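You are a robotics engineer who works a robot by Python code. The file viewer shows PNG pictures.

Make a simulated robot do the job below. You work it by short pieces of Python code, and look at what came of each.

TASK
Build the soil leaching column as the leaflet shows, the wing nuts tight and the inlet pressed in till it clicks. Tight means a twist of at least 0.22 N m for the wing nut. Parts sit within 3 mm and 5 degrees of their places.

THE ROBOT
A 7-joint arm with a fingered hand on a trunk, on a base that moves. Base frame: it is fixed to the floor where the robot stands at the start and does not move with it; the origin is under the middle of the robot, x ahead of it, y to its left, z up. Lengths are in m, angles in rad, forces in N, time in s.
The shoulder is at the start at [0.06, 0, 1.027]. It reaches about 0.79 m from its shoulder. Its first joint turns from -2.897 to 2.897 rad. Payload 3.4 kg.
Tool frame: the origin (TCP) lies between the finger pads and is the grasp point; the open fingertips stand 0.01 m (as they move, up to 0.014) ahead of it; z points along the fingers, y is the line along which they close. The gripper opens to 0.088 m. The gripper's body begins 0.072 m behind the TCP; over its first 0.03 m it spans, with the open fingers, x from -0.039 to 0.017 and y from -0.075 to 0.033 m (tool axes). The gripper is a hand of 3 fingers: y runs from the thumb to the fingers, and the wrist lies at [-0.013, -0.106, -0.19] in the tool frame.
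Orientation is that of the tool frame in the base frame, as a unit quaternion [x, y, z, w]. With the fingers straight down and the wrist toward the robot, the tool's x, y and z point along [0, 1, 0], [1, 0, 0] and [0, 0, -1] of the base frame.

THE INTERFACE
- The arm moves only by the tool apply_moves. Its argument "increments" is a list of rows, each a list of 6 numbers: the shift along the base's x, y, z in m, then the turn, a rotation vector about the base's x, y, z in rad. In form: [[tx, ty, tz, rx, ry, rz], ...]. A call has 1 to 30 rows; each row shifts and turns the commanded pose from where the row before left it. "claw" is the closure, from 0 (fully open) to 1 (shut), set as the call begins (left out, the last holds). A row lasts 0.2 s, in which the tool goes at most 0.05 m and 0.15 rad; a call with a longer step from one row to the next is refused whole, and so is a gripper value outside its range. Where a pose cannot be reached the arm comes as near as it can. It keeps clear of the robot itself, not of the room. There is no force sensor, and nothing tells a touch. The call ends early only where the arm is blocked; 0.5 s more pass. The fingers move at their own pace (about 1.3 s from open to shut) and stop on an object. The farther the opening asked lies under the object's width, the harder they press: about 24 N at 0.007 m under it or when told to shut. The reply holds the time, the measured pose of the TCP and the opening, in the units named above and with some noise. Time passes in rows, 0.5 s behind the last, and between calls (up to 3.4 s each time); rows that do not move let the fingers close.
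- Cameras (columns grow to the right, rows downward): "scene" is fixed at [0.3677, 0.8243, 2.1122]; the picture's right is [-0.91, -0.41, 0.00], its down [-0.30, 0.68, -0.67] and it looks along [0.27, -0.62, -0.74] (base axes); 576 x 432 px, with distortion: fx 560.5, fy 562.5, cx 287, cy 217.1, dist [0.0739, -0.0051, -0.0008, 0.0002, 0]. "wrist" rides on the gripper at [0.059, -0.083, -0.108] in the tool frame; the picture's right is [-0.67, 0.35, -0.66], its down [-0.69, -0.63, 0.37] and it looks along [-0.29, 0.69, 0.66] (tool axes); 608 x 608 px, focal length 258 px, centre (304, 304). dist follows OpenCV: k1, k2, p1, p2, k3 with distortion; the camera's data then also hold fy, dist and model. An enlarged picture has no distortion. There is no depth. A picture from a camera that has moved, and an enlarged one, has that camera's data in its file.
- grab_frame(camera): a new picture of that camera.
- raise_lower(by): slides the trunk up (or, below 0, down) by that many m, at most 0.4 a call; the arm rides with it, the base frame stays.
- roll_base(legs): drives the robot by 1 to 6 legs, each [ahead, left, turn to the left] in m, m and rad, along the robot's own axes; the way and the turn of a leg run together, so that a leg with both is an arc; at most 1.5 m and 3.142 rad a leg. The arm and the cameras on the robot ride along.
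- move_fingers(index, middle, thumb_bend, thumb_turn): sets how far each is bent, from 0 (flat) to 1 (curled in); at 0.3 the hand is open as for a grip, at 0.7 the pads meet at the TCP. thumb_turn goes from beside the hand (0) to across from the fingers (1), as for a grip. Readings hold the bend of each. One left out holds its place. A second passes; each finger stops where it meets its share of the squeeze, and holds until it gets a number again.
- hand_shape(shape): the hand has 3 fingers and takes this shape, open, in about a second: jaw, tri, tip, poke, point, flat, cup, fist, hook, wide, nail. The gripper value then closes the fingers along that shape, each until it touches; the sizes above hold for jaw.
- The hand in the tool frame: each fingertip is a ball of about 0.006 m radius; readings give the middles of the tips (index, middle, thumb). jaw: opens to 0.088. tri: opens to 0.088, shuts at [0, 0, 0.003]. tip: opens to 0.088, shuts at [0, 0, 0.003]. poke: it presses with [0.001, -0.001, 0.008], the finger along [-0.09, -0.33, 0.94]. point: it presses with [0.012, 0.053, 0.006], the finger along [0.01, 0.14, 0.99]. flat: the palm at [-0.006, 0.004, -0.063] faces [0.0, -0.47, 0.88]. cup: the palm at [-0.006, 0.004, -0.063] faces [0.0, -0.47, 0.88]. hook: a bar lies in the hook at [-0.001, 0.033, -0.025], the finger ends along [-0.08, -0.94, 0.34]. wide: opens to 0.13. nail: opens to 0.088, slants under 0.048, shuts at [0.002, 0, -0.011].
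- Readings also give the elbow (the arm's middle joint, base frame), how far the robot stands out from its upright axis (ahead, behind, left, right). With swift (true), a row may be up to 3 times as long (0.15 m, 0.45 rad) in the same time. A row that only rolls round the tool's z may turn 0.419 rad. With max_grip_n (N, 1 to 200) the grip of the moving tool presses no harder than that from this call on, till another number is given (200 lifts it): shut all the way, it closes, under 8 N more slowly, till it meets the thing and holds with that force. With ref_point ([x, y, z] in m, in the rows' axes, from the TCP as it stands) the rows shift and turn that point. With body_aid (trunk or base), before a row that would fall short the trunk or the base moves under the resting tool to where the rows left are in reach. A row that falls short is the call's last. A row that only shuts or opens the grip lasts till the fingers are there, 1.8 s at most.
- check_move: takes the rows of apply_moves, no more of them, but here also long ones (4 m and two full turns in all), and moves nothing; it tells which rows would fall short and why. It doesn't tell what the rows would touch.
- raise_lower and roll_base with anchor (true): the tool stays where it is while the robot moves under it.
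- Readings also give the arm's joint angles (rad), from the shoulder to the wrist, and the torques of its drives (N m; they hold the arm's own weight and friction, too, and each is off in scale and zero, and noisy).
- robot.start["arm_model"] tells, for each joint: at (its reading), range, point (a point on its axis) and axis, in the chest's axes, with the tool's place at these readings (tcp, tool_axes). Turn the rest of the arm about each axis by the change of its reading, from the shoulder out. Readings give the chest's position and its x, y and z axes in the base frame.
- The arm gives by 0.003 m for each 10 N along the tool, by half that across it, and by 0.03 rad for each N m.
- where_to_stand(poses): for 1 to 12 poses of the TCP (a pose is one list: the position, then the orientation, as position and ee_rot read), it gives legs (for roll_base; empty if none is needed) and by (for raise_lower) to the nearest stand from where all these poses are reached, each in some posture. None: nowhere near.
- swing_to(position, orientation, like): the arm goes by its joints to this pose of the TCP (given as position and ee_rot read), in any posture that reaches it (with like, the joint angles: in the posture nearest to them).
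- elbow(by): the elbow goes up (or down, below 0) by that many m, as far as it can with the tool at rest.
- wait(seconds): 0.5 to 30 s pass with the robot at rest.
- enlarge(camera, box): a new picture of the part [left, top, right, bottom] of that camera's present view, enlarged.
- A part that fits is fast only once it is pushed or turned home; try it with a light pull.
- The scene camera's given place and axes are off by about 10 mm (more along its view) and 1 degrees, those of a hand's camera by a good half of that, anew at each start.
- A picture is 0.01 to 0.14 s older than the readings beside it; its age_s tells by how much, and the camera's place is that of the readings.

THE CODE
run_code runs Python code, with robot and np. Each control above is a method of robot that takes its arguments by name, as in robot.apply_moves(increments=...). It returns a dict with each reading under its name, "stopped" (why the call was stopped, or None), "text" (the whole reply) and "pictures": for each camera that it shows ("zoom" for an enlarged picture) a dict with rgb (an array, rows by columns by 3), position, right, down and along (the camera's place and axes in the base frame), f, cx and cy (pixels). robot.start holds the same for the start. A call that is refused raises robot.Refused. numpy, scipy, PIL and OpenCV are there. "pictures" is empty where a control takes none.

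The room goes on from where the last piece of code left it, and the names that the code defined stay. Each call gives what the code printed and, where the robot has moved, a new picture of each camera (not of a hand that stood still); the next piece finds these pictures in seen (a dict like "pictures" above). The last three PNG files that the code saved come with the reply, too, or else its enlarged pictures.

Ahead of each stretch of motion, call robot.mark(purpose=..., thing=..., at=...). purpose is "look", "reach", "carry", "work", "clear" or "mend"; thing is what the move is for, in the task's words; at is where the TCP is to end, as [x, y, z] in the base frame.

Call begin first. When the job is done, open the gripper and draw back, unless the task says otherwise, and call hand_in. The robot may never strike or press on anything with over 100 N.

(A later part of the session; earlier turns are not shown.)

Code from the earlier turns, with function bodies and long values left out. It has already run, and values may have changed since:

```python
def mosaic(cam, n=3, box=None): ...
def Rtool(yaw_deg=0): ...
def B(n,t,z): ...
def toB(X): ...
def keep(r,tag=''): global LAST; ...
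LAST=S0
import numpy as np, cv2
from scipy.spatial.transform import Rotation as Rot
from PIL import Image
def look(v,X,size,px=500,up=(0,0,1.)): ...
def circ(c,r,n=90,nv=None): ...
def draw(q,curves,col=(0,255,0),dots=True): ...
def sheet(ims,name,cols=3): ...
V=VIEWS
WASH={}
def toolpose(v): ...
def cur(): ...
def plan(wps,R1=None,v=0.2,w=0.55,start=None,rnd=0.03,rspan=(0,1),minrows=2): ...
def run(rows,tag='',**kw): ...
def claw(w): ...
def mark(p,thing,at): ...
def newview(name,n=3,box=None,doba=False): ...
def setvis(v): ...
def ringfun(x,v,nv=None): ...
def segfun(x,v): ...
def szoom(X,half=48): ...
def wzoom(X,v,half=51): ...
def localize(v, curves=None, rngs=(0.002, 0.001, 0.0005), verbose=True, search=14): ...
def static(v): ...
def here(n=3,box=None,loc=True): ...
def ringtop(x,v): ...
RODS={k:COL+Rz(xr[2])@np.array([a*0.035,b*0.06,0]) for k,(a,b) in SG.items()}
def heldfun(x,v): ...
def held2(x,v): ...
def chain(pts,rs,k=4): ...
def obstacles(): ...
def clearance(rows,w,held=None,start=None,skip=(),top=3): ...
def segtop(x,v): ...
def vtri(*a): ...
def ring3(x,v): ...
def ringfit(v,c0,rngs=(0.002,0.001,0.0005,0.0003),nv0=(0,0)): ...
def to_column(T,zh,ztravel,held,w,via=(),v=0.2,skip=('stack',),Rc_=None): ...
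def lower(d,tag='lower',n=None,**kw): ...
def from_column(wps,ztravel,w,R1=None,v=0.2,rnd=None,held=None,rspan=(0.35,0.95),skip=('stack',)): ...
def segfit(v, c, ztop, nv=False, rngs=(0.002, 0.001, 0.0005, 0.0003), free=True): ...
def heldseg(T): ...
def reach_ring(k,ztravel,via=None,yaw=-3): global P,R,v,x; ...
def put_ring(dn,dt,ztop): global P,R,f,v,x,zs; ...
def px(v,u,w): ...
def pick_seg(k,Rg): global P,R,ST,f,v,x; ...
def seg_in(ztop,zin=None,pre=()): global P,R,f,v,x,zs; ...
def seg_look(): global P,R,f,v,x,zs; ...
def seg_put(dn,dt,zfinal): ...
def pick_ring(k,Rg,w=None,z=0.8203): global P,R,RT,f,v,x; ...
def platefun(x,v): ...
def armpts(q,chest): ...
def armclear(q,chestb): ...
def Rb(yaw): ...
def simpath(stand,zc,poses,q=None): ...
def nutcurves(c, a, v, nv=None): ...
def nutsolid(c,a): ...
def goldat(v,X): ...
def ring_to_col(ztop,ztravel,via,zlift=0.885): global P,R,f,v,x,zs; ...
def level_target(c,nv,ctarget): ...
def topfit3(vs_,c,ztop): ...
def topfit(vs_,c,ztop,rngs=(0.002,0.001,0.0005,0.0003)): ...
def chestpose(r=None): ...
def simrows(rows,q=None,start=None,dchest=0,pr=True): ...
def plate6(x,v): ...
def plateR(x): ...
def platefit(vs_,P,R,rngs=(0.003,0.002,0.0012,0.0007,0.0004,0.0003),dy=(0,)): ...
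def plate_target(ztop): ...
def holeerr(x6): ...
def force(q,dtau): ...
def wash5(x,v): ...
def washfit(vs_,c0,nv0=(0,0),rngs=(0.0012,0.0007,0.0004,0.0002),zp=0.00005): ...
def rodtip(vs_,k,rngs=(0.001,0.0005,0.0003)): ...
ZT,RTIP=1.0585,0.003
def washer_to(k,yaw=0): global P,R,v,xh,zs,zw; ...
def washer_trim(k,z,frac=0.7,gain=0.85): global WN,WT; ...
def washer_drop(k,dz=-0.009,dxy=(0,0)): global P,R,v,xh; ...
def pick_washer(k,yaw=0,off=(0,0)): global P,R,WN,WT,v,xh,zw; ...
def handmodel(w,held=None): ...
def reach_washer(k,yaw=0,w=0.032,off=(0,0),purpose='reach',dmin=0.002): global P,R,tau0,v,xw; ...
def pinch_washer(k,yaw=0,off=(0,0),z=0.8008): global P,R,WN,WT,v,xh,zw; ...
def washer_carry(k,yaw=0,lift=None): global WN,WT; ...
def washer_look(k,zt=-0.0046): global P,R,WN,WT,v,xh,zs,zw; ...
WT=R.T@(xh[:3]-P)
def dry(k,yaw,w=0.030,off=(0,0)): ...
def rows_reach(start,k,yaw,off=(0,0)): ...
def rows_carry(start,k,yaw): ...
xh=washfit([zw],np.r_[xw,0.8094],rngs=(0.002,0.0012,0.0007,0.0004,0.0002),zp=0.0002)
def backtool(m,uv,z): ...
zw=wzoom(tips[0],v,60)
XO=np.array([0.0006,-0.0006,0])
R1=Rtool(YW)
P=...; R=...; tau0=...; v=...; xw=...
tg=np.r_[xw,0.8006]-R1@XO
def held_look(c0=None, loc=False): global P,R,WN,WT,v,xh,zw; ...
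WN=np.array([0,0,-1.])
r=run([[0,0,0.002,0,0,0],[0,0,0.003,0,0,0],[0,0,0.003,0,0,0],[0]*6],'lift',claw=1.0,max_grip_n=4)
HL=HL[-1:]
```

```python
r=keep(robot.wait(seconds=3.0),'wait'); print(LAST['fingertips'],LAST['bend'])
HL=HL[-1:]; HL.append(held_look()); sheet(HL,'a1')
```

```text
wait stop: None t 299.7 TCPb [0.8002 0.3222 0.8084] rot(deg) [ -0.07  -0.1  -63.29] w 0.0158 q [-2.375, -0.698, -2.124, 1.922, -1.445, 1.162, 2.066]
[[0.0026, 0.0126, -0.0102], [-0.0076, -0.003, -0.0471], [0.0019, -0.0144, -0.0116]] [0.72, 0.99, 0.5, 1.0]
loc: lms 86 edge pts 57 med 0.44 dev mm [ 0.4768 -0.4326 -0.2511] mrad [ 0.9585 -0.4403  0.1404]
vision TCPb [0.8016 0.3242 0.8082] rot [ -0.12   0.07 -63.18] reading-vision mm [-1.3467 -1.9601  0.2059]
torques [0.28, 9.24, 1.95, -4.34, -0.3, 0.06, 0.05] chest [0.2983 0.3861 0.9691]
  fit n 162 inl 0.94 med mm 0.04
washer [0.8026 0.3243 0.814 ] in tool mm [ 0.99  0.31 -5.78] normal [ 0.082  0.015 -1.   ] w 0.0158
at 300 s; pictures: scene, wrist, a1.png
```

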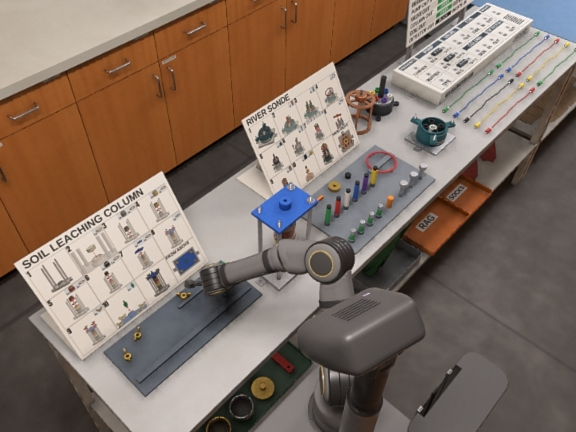

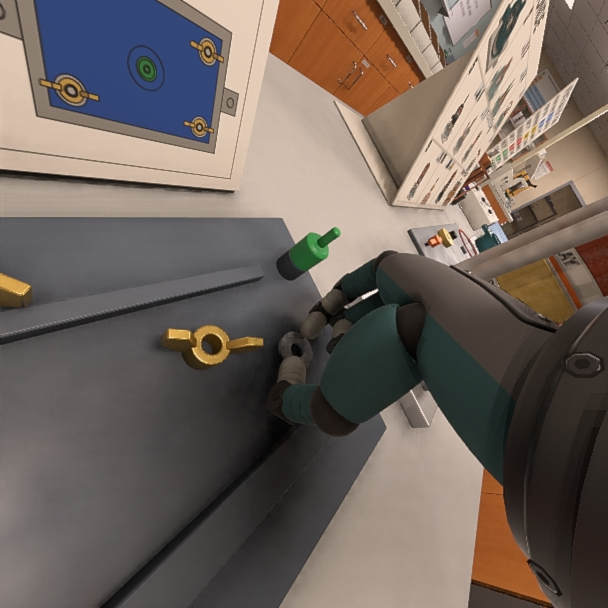

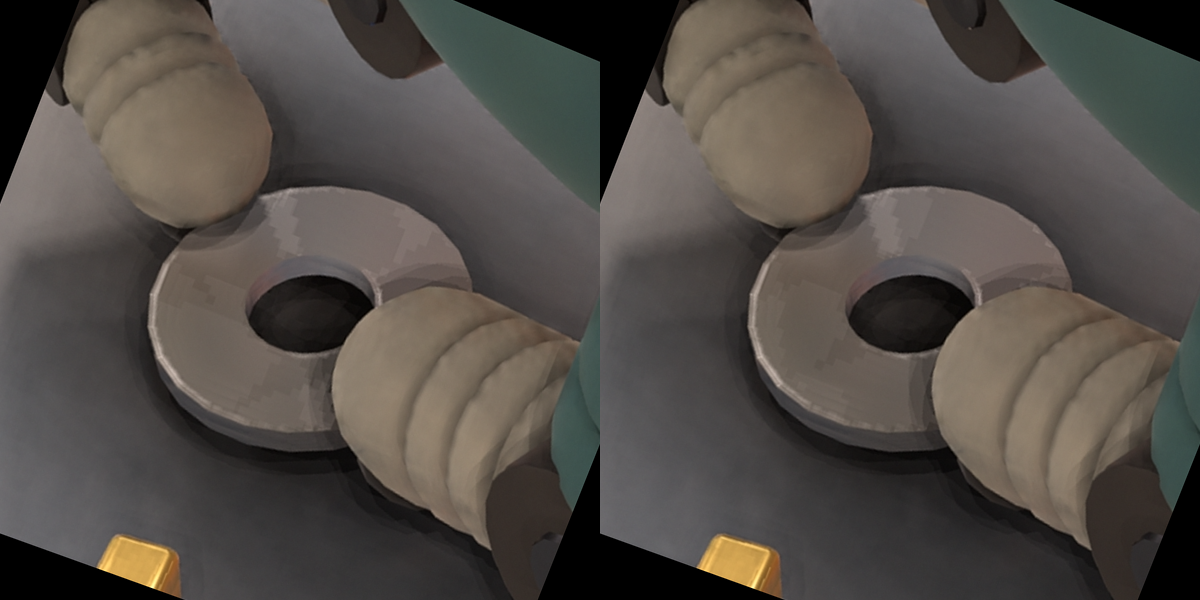

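```python
def smooth(wps,R1=None,v=0.08,rnd=0.03,rspan=(0,1),start=None):
    # sine-eased version of plan()
    P0,R0=cur() if start is None else start
    fine=plan(wps,R0 if R1 is None else R1,v=0.004,w=0.02,rnd=rnd,rspan=rspan,start=(P0,R0))
    X=np.r_[np.zeros((1,3)),np.cumsum(fine[:,:3],0)]; A=np.r_[np.zeros((1,3)),np.cumsum(fine[:,3:],0)]
    s=np.r_[0,np.cumsum(np.linalg.norm(fine[:,:3],axis=1)+0.1*np.linalg.norm(fine[:,3:],axis=1))]; L=s[-1]
    n=max(3,int(np.ceil(L/(v*0.2)))+3); sp=np.minimum(1,np.minimum(np.arange(1,n+1),np.arange(n,0,-1))/4.); u=np.r_[0,np.cumsum(sp)]/sp.sum()*L
    Y=np.c_[[np.interp(u,s,c) for c in np.c_[X,A].T]].T
    return np.diff(Y,axis=0)
rw=smooth([P+B(-0.002,-0.004,0.11)],v=0.07); print(rw[:,2].round(4)); simrows(rw); print(robot.check_move(increments=rw.tolist())['text'][:60])
r=run(rw,'up'); print(r['fingertips'],r['bend'])
HL=HL[-1:]; HL.append(held_look()); sheet(HL,'a1')
```

```text
[0.0034 0.0069 0.0103 0.0137 0.0138 0.0138 0.0138 0.0138 0.0103 0.0069 0.0034]
sim: q [-2.2  -0.49 -1.91  1.82 -1.18  1.26  1.78] err 0.0 forearm (0.118, 'NL', 0) elbow [0.462 0.296 1.194] min|q6| 1.17 min q4 1.82
every row is in reach
fingertips at the last pose, as now be
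up stop: None t 302.4 TCPb [0.7994 0.3186 0.9177] rot(deg) [ -0.07  -0.1  -63.29] w 0.0158 q [-2.189, -0.497, -1.899, 1.819, -1.192, 1.26, 1.78]
[[0.0026, 0.0126, -0.0102], [-0.0076, -0.003, -0.0471], [0.0019, -0.0144, -0.0116]] [0.72, 0.99, 0.5, 1.0]
loc: lms 129 edge pts 46 med 0.55 dev mm [ 0.6427 -0.2607  0.9916] mrad [ 1.4253  2.238  -0.4391]
vision TCPb [0.8002 0.3187 0.9185] rot [ -0.18   0.09 -63.16] reading-vision mm [-0.7764 -0.0861 -0.8241]
torques [0.9, 7.63, 1.68, -5.62, -0.31, -0.11, 0.01] chest [0.2982 0.3861 0.9691]
  fit n 166 inl 0.93 med mm 0.044
washer [0.8013 0.319  0.9242] in tool mm [ 1.17  0.21 -5.7 ] normal [ 0.162  0.015 -1.001] w 0.0158
at 302 s; pictures: scene, wrist, a1.png
```

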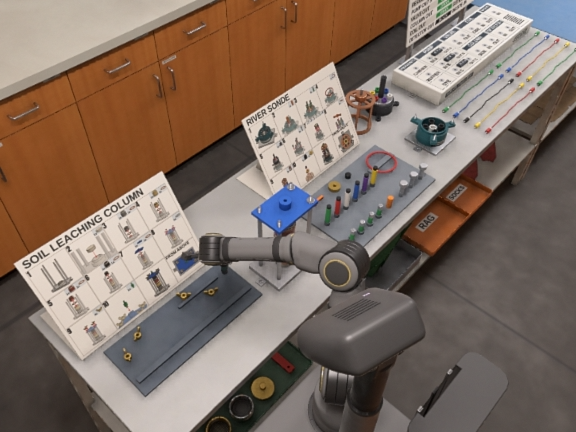

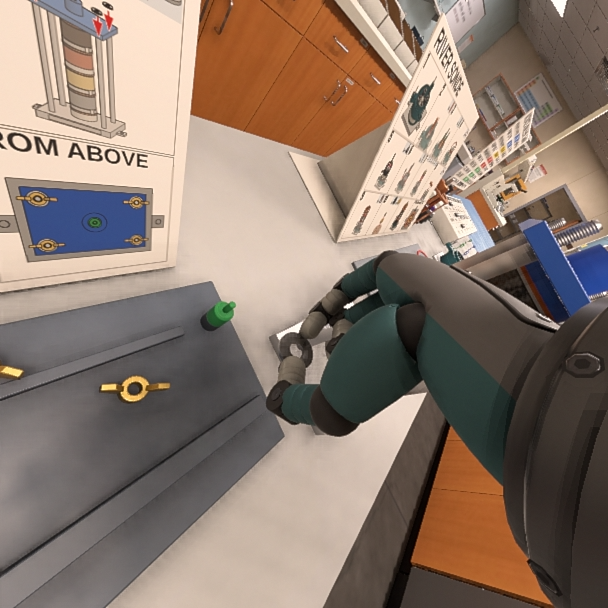

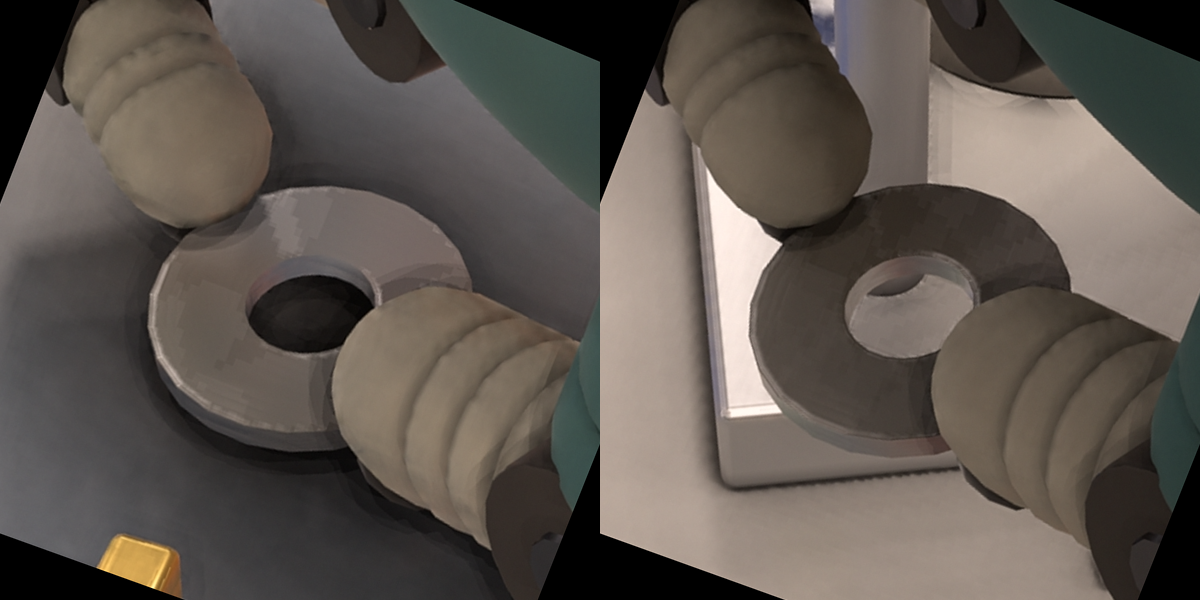

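```python
nvt=np.array([0.20,0.015,-1]); c=P+R@WT
P1,R1=level_target(c,R@nvt,RODS['FL']+[0,0,1.0648]); g=toB(P1); print(g,toB(R1@[0,0,1]))
rw=smooth([B(0.797,0.305,1.078),B(g[0],g[1],1.078),P1],R1,v=0.10,rnd=[0.04,0.012],rspan=(0.2,0.9)); simrows(rw); d=clearance(rw,0.02,skip=('FL',)); ck=robot.check_move(increments=rw.tolist())['text'][:21]; print(ck)
X=P+np.cumsum(rw[:,:3],0); print(toB(X).round(3)[-8:])
if d>0.003 and ck.startswith('every'):
    r=run(np.r_[rw,np.zeros((1,6))],'to FL'); print(r['fingertips'],r['bend'])
    WN=np.array([0.25,0.015,-1]); HL=HL[-1:]; HL.append(held_look()); print('err mm',(toB(xh[:3]-0.001*np.r_[xh[3:],1]-RODS['FL'])[:2]*1000).round(2),'tilt',toB(np.r_[xh[3:],1]))
    HL[-1]=draw(look(zw,P+R@[0.002,0,-0.004],0.04,600),[c_[0][::4] for c_ in wash5(xh,zw)]+[circ(RODS['FL']+[0,0,ZT],RTIP,16)]); sheet(HL,'a1')
```

```text
[0.79   0.2096 1.059 ] [ 0.1816  0.0754 -0.9805]
sim: q [-1.51 -0.39 -1.47  1.62 -0.96  1.16  1.33] err 0.0 forearm (0.145, 'NL', 0) elbow [0.386 0.286 1.211] min|q6| 1.16 min q4 1.53
clear: [('pl5', 23, 'thumb', 16), ('pl4', 26, 'index', 16), ('stack', 28, 'middle', 16)] rows 17
every row is in reach
[[0.796 0.294 1.07 ]
 [0.795 0.277 1.077]
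 [0.794 0.26  1.078]
 [0.792 0.242 1.078]
 [0.791 0.224 1.078]
 [0.79  0.211 1.073]
 [0.79  0.21  1.064]
 [0.79  0.21  1.059]]
to FL stop: None t 306.1 TCPb [0.7896 0.2093 1.0589] rot(deg) [ 10.13  -7.21 -62.79] w 0.0151 q [-1.487, -0.387, -1.466, 1.627, -0.948, 1.138, 1.325]
[[0.0024, 0.0128, -0.0108], [-0.0084, -0.0026, -0.0457], [0.0014, -0.0159, -0.0111]] [0.72, 0.98, 0.5, 1.0]
loc: lms 110 edge pts 113 med 0.26 dev mm [ 0.4933  0.4517 -0.0672] mrad [-0.1273  1.0386  0.2161]
vision TCPb [0.7896 0.2097 1.0592] rot [  9.99  -7.11 -62.78] reading-vision mm [-0.0362 -0.3782 -0.2691]
torques [0.92, 4.1, 1.55, -5.77, -0.31, -0.41, 0.09] chest [0.2981 0.3859 0.9691]
  fit n 171 inl 0.81 med mm 0.061
washer [0.7896 0.2085 1.0627] in tool mm [ 0.19  1.14 -3.51] normal [ 0.269  0.029 -0.965] w 0.0151
err mm [-0.51 -1.04] tilt [0.0679 0.0175 1.    ]
at 306 s; pictures: scene, wrist, a1.png
```

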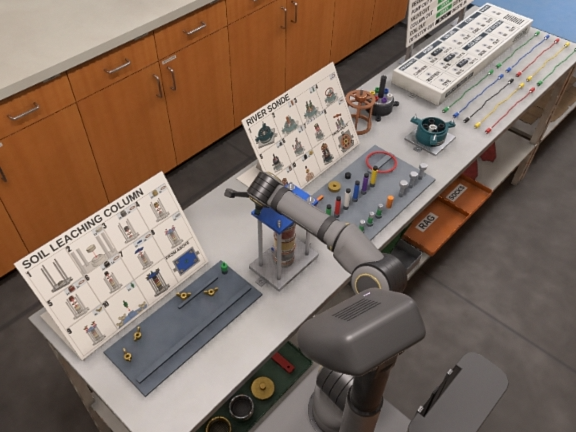

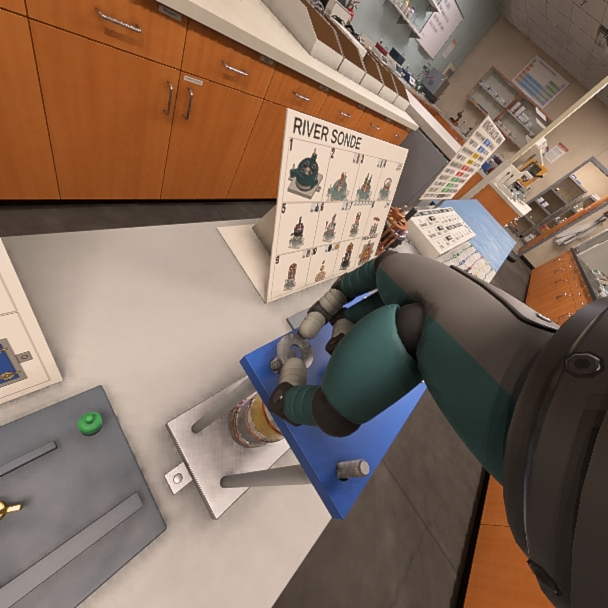

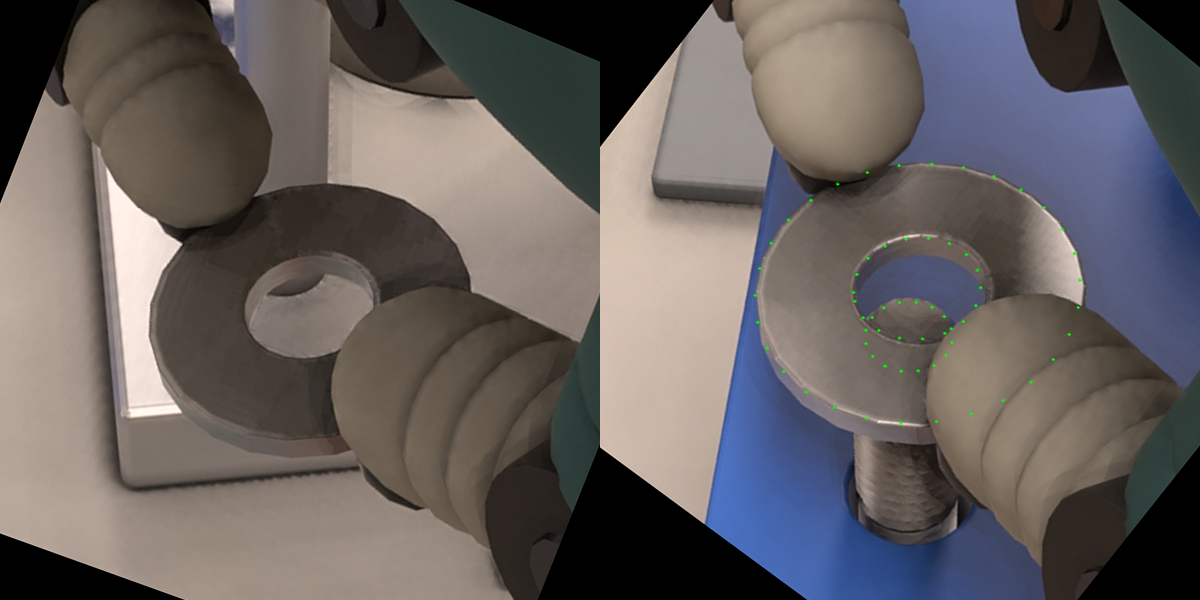

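```python
V_FL63=v
d=xh[:3]-zw['o']; c=xh[:3]+d*(-0.0052-WT[2])/(R.T@d)[2]; print(R.T@(c-P),toB(c)); WT=R.T@(c-P)
e=toB(RODS['FL']-(c-0.001*np.r_[xh[3:],1]))[:2]; print('shift',e*1000)
rows=[np.r_[B(e[0],e[1],-0.0012),0,0,0]]+[np.r_[B(0,0,-0.0014),0,0,0]]*5+[np.zeros(6)]
r=run(rows,'onto FL'); held_look(); print('err mm',(toB(xh[:3]-0.001*np.r_[xh[3:],1]-RODS['FL'])[:2]*1000).round(2),'tilt',toB(np.r_[xh[3:],1]))
sheet([draw(look(zw,P+R@[0.002,0,-0.004],0.04,600),[c_[0][::4] for c_ in wash5(xh,zw)]+[circ(RODS['FL']+[0,0,ZT],RTIP,16)])],'a1')
```

```text
[ 0.0011 -0.0002 -0.0052] [0.7895 0.2099 1.0645]
shift [ 0.6344 -0.374 ]
onto FL stop: None t 307.7 TCPb [0.7885 0.2085 1.0507] rot(deg) [  9.96  -7.24 -62.68] w 0.0146 q [-1.491, -0.386, -1.477, 1.649, -0.953, 1.117, 1.34]
loc: lms 110 edge pts 108 med 0.27 dev mm [0.7653 0.3141 0.5312] mrad [ 1.909  -0.455  -0.6307]
vision TCPb [0.7904 0.2098 1.0512] rot [  9.95  -7.12 -62.79] reading-vision mm [-1.868  -1.3034 -0.5156]
torques [-0.26, 4.05, 1.93, -5.2, 0.02, -0.5, 0.09] chest [0.298  0.3857 0.9691]
  fit n 156 inl 0.81 med mm 0.06
washer [0.7905 0.209  1.0549] in tool mm [ 0.44  0.89 -3.66] normal [ 0.23   0.011 -0.974] w 0.0146
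err mm [ 0.43 -0.54] tilt [0.0246 0.016  1.    ]
at 308 s; pictures: scene, wrist, a1.png
```

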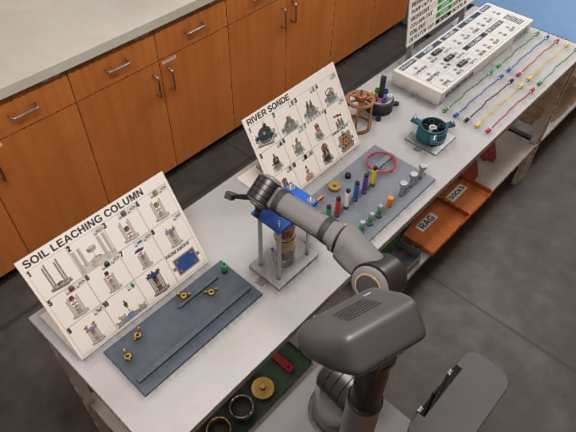

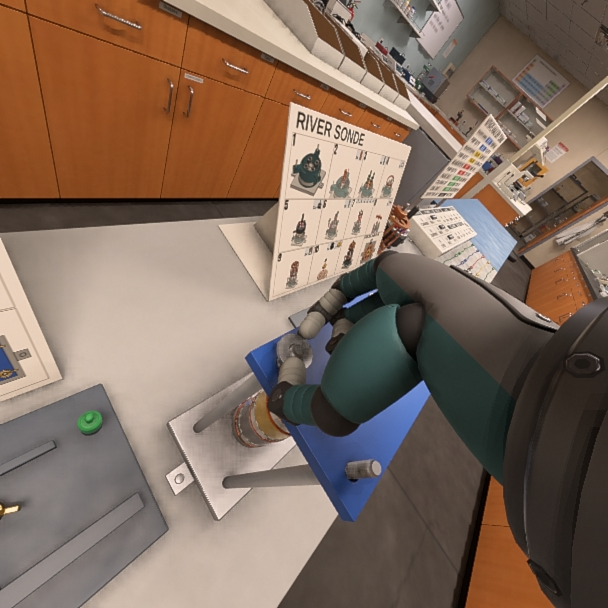

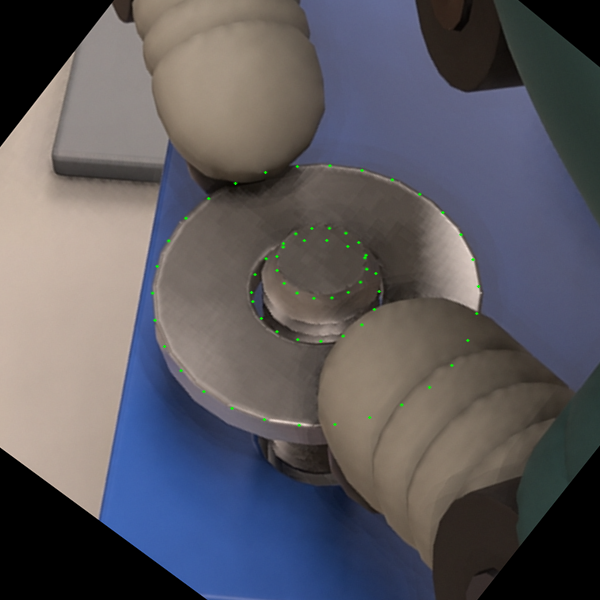

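```python
WASH.pop('wa1'); washer_drop('FL',dz=-0.008,dxy=(-0.0003,0))
V_FL2=v
Image.fromarray(np.clip((v['rgb']/255.)**0.7*255,0,255).astype(np.uint8)).save('a2.png')
```

```text
slide stop: None t 308.9 TCPb [0.7899 0.2096 1.0414] rot(deg) [ 10.03  -7.14 -62.79] w 0.0147 q [-1.482, -0.384, -1.482, 1.679, -0.958, 1.091, 1.356]
open stop: None t 310.2 TCPb [0.7898 0.2098 1.0414] rot(deg) [ 10.06  -7.31 -62.79] w 0.0314 q [-1.48, -0.384, -1.48, 1.679, -0.958, 1.093, 1.356]
loc: lms 109 edge pts 108 med 0.28 dev mm [-0.2589 -0.5265 -0.1606] mrad [ 0.8298  0.5754 -0.0947]
vision TCPb [0.7902 0.2101 1.0421] rot [  9.95  -7.17 -62.76] reading-vision mm [-0.3911 -0.2641 -0.6734]
torques [0.29, 3.48, 1.34, -6.07, -0.29, -0.33, 0.04] chest [0.2981 0.3859 0.9691]
  fit n 172 inl 0.76 med mm 0.05
washer [0.7901 0.2087 1.0408] [ 0.0158 -0.0049]
at 310 s; pictures: scene, wrist, a1.png, a2.png
```

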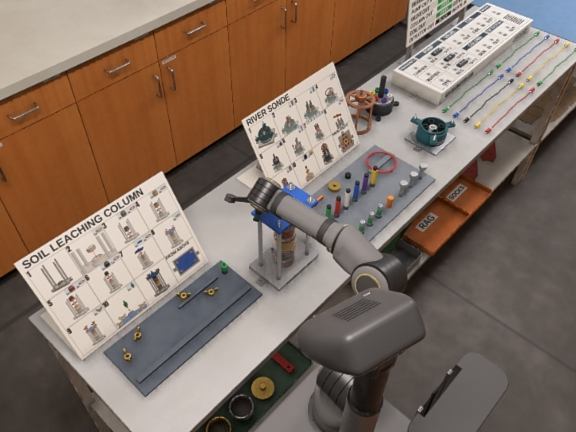

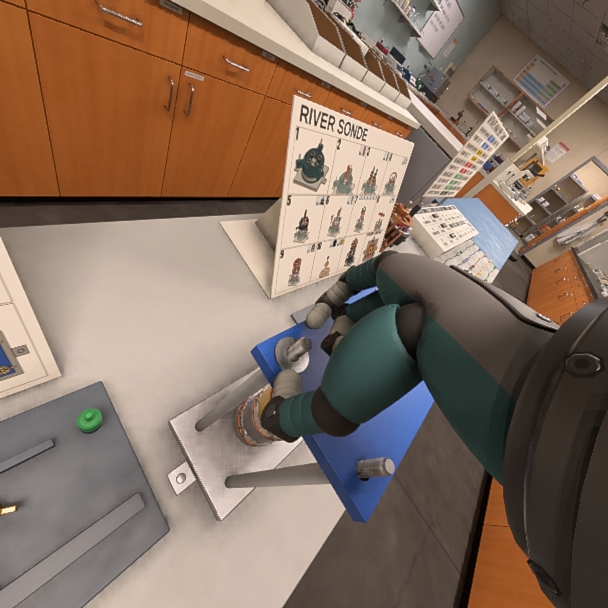

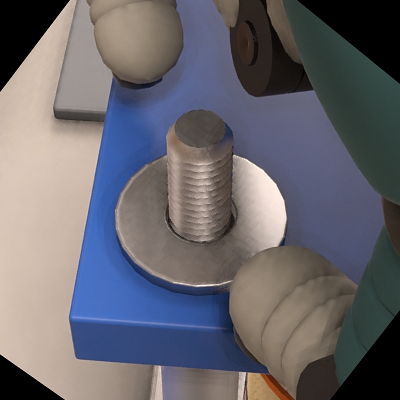

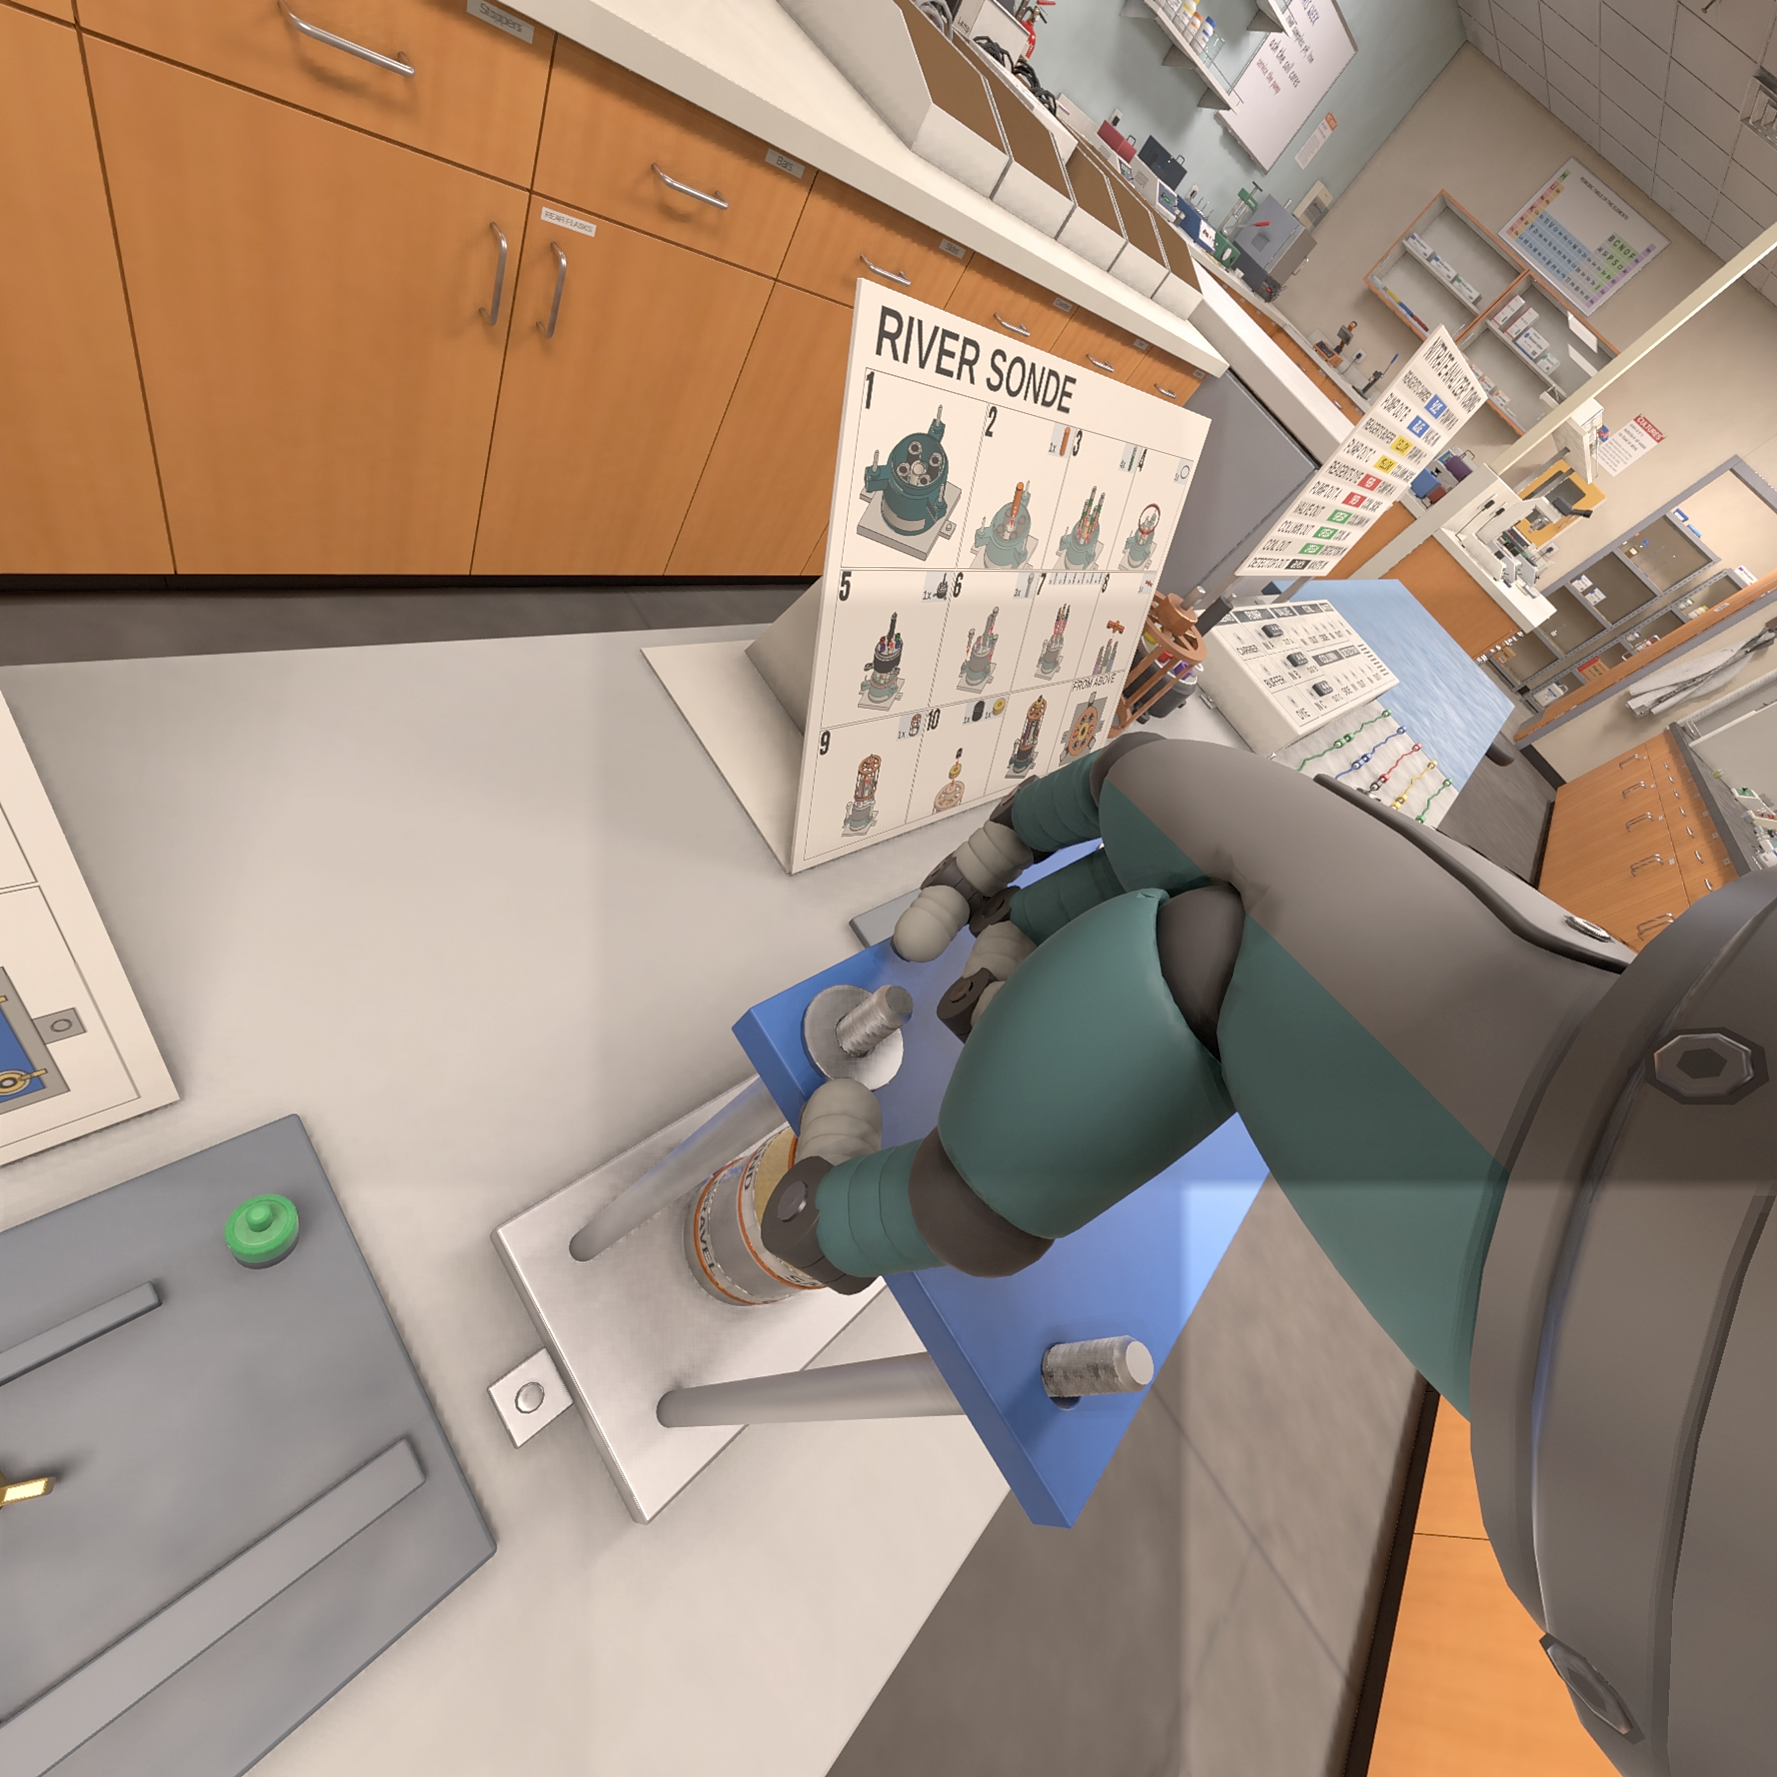

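```python
ims=[]
for box in ([280,490,400,608],[370,490,490,608],[385,390,505,510],[0,170,140,250],[140,170,280,250],[480,230,560,310]):
    z=robot.enlarge(camera='wrist',box=box)['pictures']['zoom']['rgb']; ims.append(np.clip((z/255.)**0.6*255,0,255).astype(np.uint8))
sheet(ims,'a1',cols=3)
sm=mosaic('scene',4); SM3=sm
Image.fromarray(np.clip((sm['rgb'][900:,500:1700]/255.)**0.6*255,0,255).astype(np.uint8)).save('a2.png')
S_=V['S']
for uv in ((0,1681),(560,1681),(1118,1681),(1680,1681),(2235,1681),(0,1200),(0,840)):
    d=S_['R']@np.array([(uv[0]-S_['cx'])/S_['f'],(uv[1]-S_['cy'])/S_['f'],1]); print(uv,toB(S_['o']-d*S_['o'][2]/d[2]).round(2))
```

```text
(0, 1681) [1.39 0.99 0.  ]
(560, 1681) [1.   0.63 0.  ]
(1118, 1681) [0.61 0.27 0.  ]
(1680, 1681) [ 0.22 -0.1   0.  ]
(2235, 1681) [-0.18 -0.47  0.  ]
(0, 1200) [1.88 0.72 0.  ]
(0, 840) [2.38 0.44 0.  ]
at 310 s; pictures: a1.png, a2.png
```

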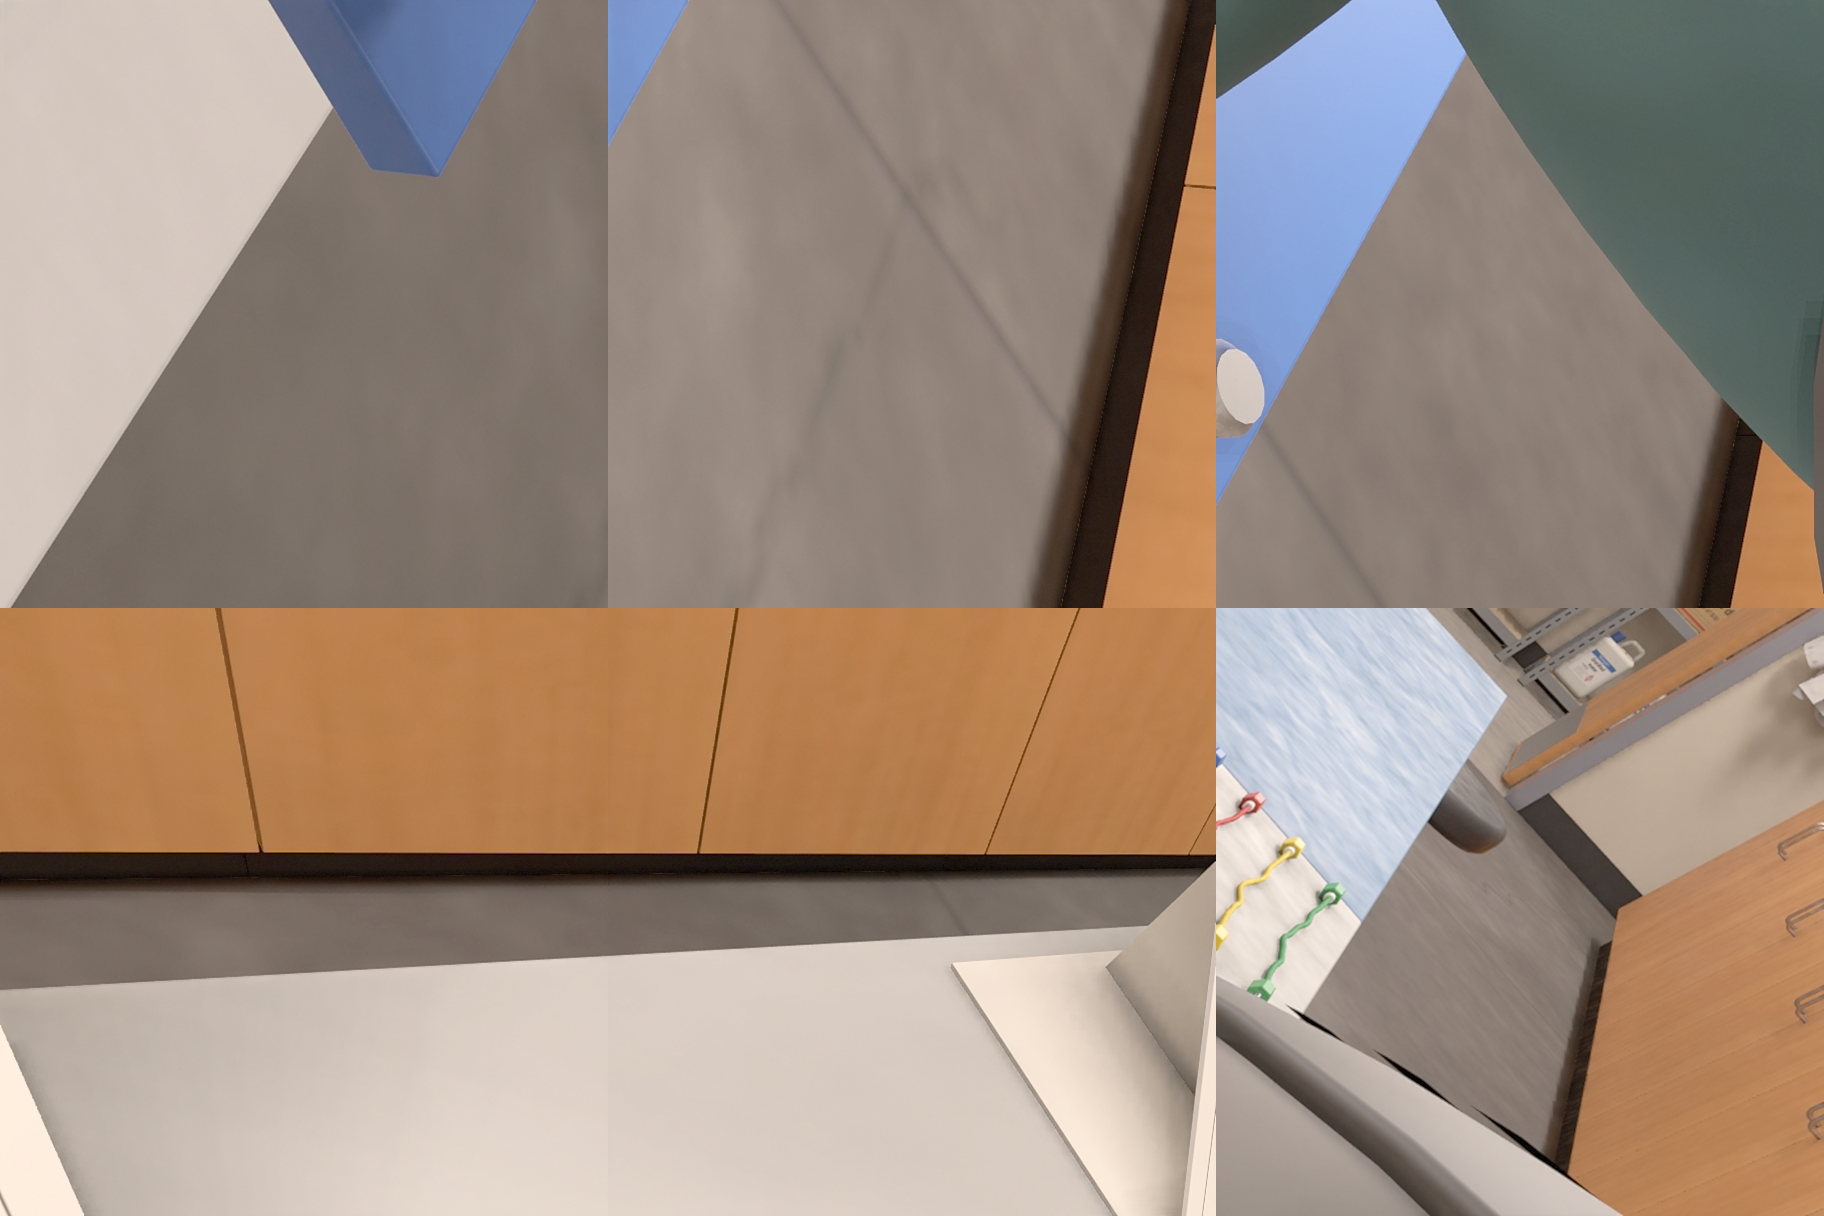

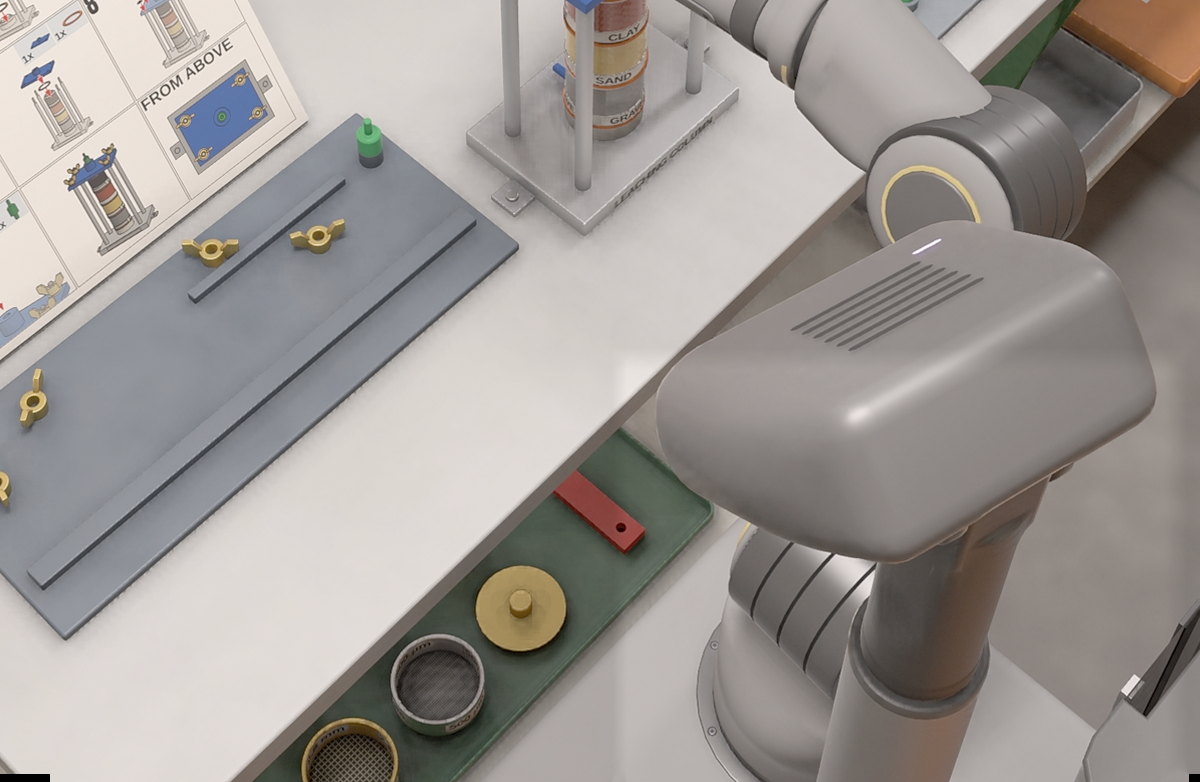

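```python
def pitched(yaw,p): return Rot.from_rotvec(Rtool(yaw)@[1,0,0]*np.radians(p)).as_matrix()@Rtool(yaw)
P,R=cur(); p=toB(P)
for yaw,pt,tgt in ((-75,15,(0.575,0.56,1.08)),(-75,25,(0.56,0.62,1.06)),(-90,25,(0.56,0.62,1.06)),(-60,30,(0.56,0.66,1.06))):
    R1=pitched(yaw,pt); rw=plan([B(p[0],p[1],1.095),B(0.70,0.36,1.10),B(*tgt)],R1,v=0.2,rnd=[0.025,0.08],rspan=(0.1,1))
    print(yaw,pt,'cam',toB(B(*tgt)+R1@[0.059,-0.083,-0.108]).round(3),'axis',toB(R1@[-0.29,0.69,0.66]).round(2)); simrows(rw); clearance(rw[1:],0.032,start=(P+rw[0,:3],R)); print(robot.check_move(increments=rw.tolist())['text'][:200])
```

```text
-75 15 cam [0.618 0.626 1.206] axis [-0.15 -0.55 -0.82]
sim: q [-1.36 -0.2  -0.4   1.67 -0.39  1.89  2.19] err 0.0 forearm (0.148, 'NL', 0) elbow [0.367 0.361 1.231] min|q6| 1.12 min q4 1.54
clear: [('FL', 12, 'index', 0), ('pl5', 21, 'thumb', 0), ('pl4', 24, 'index', 0)] rows 13
every row is in reach
fingertips at the last pose, as now bent (base frame): [[0.719, 0.331, 1.084], [0.711, 0.347, 1.119], [0.72, 0.374, 1.097]]
-75 25 cam [0.609 0.664 1.193] axis [-0.19 -0.41 -0.89]
sim: q [-1.4  -0.15 -0.41  1.67 -0.22  1.74  2.28] err 0.0 forearm (0.148, 'NL', 0) elbow [0.371 0.375 1.232] min|q6| 1.12 min q4 1.55
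clear: [('FL', 13, 'index', 0), ('pl5', 21, 'thumb', 0), ('pl4', 24, 'index', 0)] rows 14
every row is in reach
fingertips at the last pose, as now bent (base frame): [[0.723, 0.392, 1.06], [0.715, 0.402, 1.098], [0.724, 0.432, 1.08]]
-90 25 cam [0.619 0.65  1.193] axis [-0.29 -0.35 -0.89]
sim: q [-1.38 -0.12 -0.4   1.65 -0.17  1.78  2.53] err 0.0 forearm (0.148, 'NL', 0) elbow [0.372 0.381 1.232] min|q6| 1.12 min q4 1.55
clear: [('FL', 13, 'index', 0), ('pl5', 21, 'thumb', 0), ('pl4', 24, 'index', 0)] rows 14
every row is in reach
fingertips at the last pose, as now bent (base frame): [[0.717, 0.393, 1.06], [0.711, 0.405, 1.098], [0.728, 0.431, 1.08]]
-60 30 cam [0.602 0.705 1.195] axis [-0.12 -0.38 -0.92]
sim: q [-1.47 -0.07 -0.48  1.59 -0.14  1.66  2.01] err 0.0 forearm (0.148, 'NL', 0) elbow [0.376 0.396 1.231] min|q6| 1.12 min q4 1.55
clear: [('FL', 13, 'index', 0), ('pl5', 21, 'thumb', 0), ('pl4', 24, 'index', 0)] rows 15
every row is in reach
fingertips at the last pose, as now bent (base frame): [[0.742, 0.431, 1.058], [0.731, 0.435, 1.096], [0.733, 0.468, 1.081]]
at 310 s; pictures: scene, wrist
```

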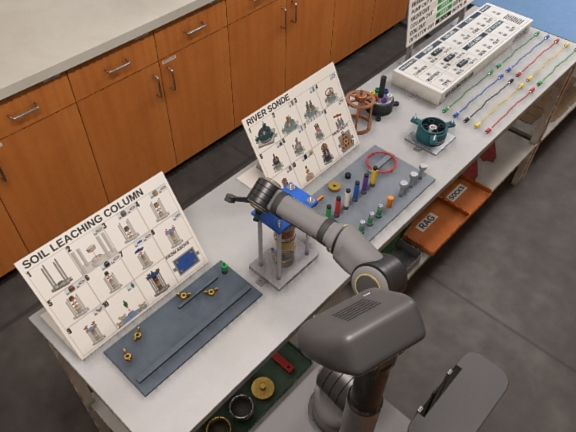

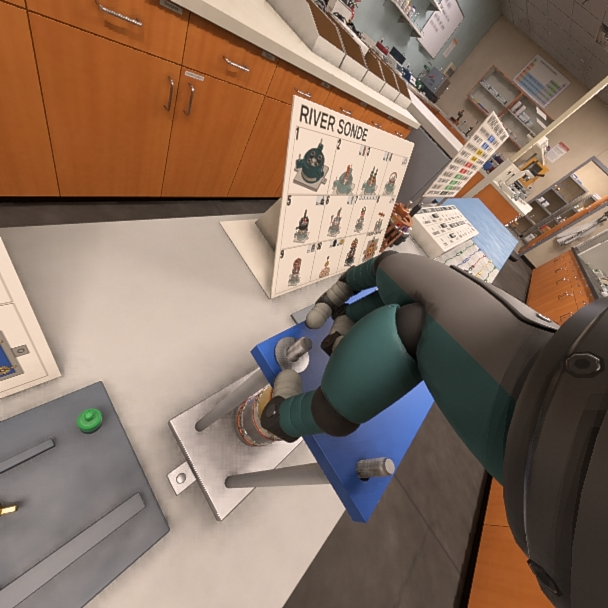

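```python
for uv in ((1360,1070),(740,1675)):
    d=S_['R']@np.array([(uv[0]-S_['cx'])/S_['f'],(uv[1]-S_['cy'])/S_['f'],1]); print('edge',toB(S_['o']+d*(0.7997-S_['o'][2])/d[2]).round(3))
R1=pitched(-60,30); tgt=B(0.50,0.72,1.0)
rw=plan([B(p[0],p[1],1.095),B(0.68,0.42,1.10),tgt],R1,v=0.22,rnd=[0.025,0.1],rspan=(0.1,1)); simrows(rw); ck=robot.check_move(increments=rw.tolist())['text']; print(ck[:200])
if ck.startswith('every'):
    mark('look','washer',tgt)
    r=run(rw,'look floor'); v=here(loc=False); V_A=v
    Image.fromarray(np.clip((v['rgb']/255.)**0.7*255,0,255).astype(np.uint8)).save('a2.png')
```

```text
edge [0.589 0.053 0.8  ]
edge [0.584 0.654 0.8  ]
sim: q [-1.53  0.02 -0.34  1.7  -0.09  1.5   2.24] err 0.0 forearm (0.149, 'NL', 0) elbow [0.372 0.422 1.229] min|q6| 1.12 min q4 1.56
every row is in reach
fingertips at the last pose, as now bent (base frame): [[0.703, 0.506, 0.998], [0.693, 0.511, 1.036], [0.694, 0.544, 1.021]]
look floor stop: None t 314.6 TCPb [0.4991 0.7203 0.997 ] rot(deg) [ 15.84  27.17 -58.81] w 0.0312 q [-1.482, 0.016, -0.288, 1.71, -0.091, 1.492, 2.248]
vision TCPb [0.4977 0.7205 0.998 ] rot [ 15.55  27.09 -58.87] reading-vision mm [ 1.4789 -0.1917 -0.9809]
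torques [0.84, -8.06, -0.44, -6.23, -0.1, 0.01, -0.03] chest [0.2984 0.3857 0.9693]
at 315 s; pictures: scene, wrist, a2.png
```

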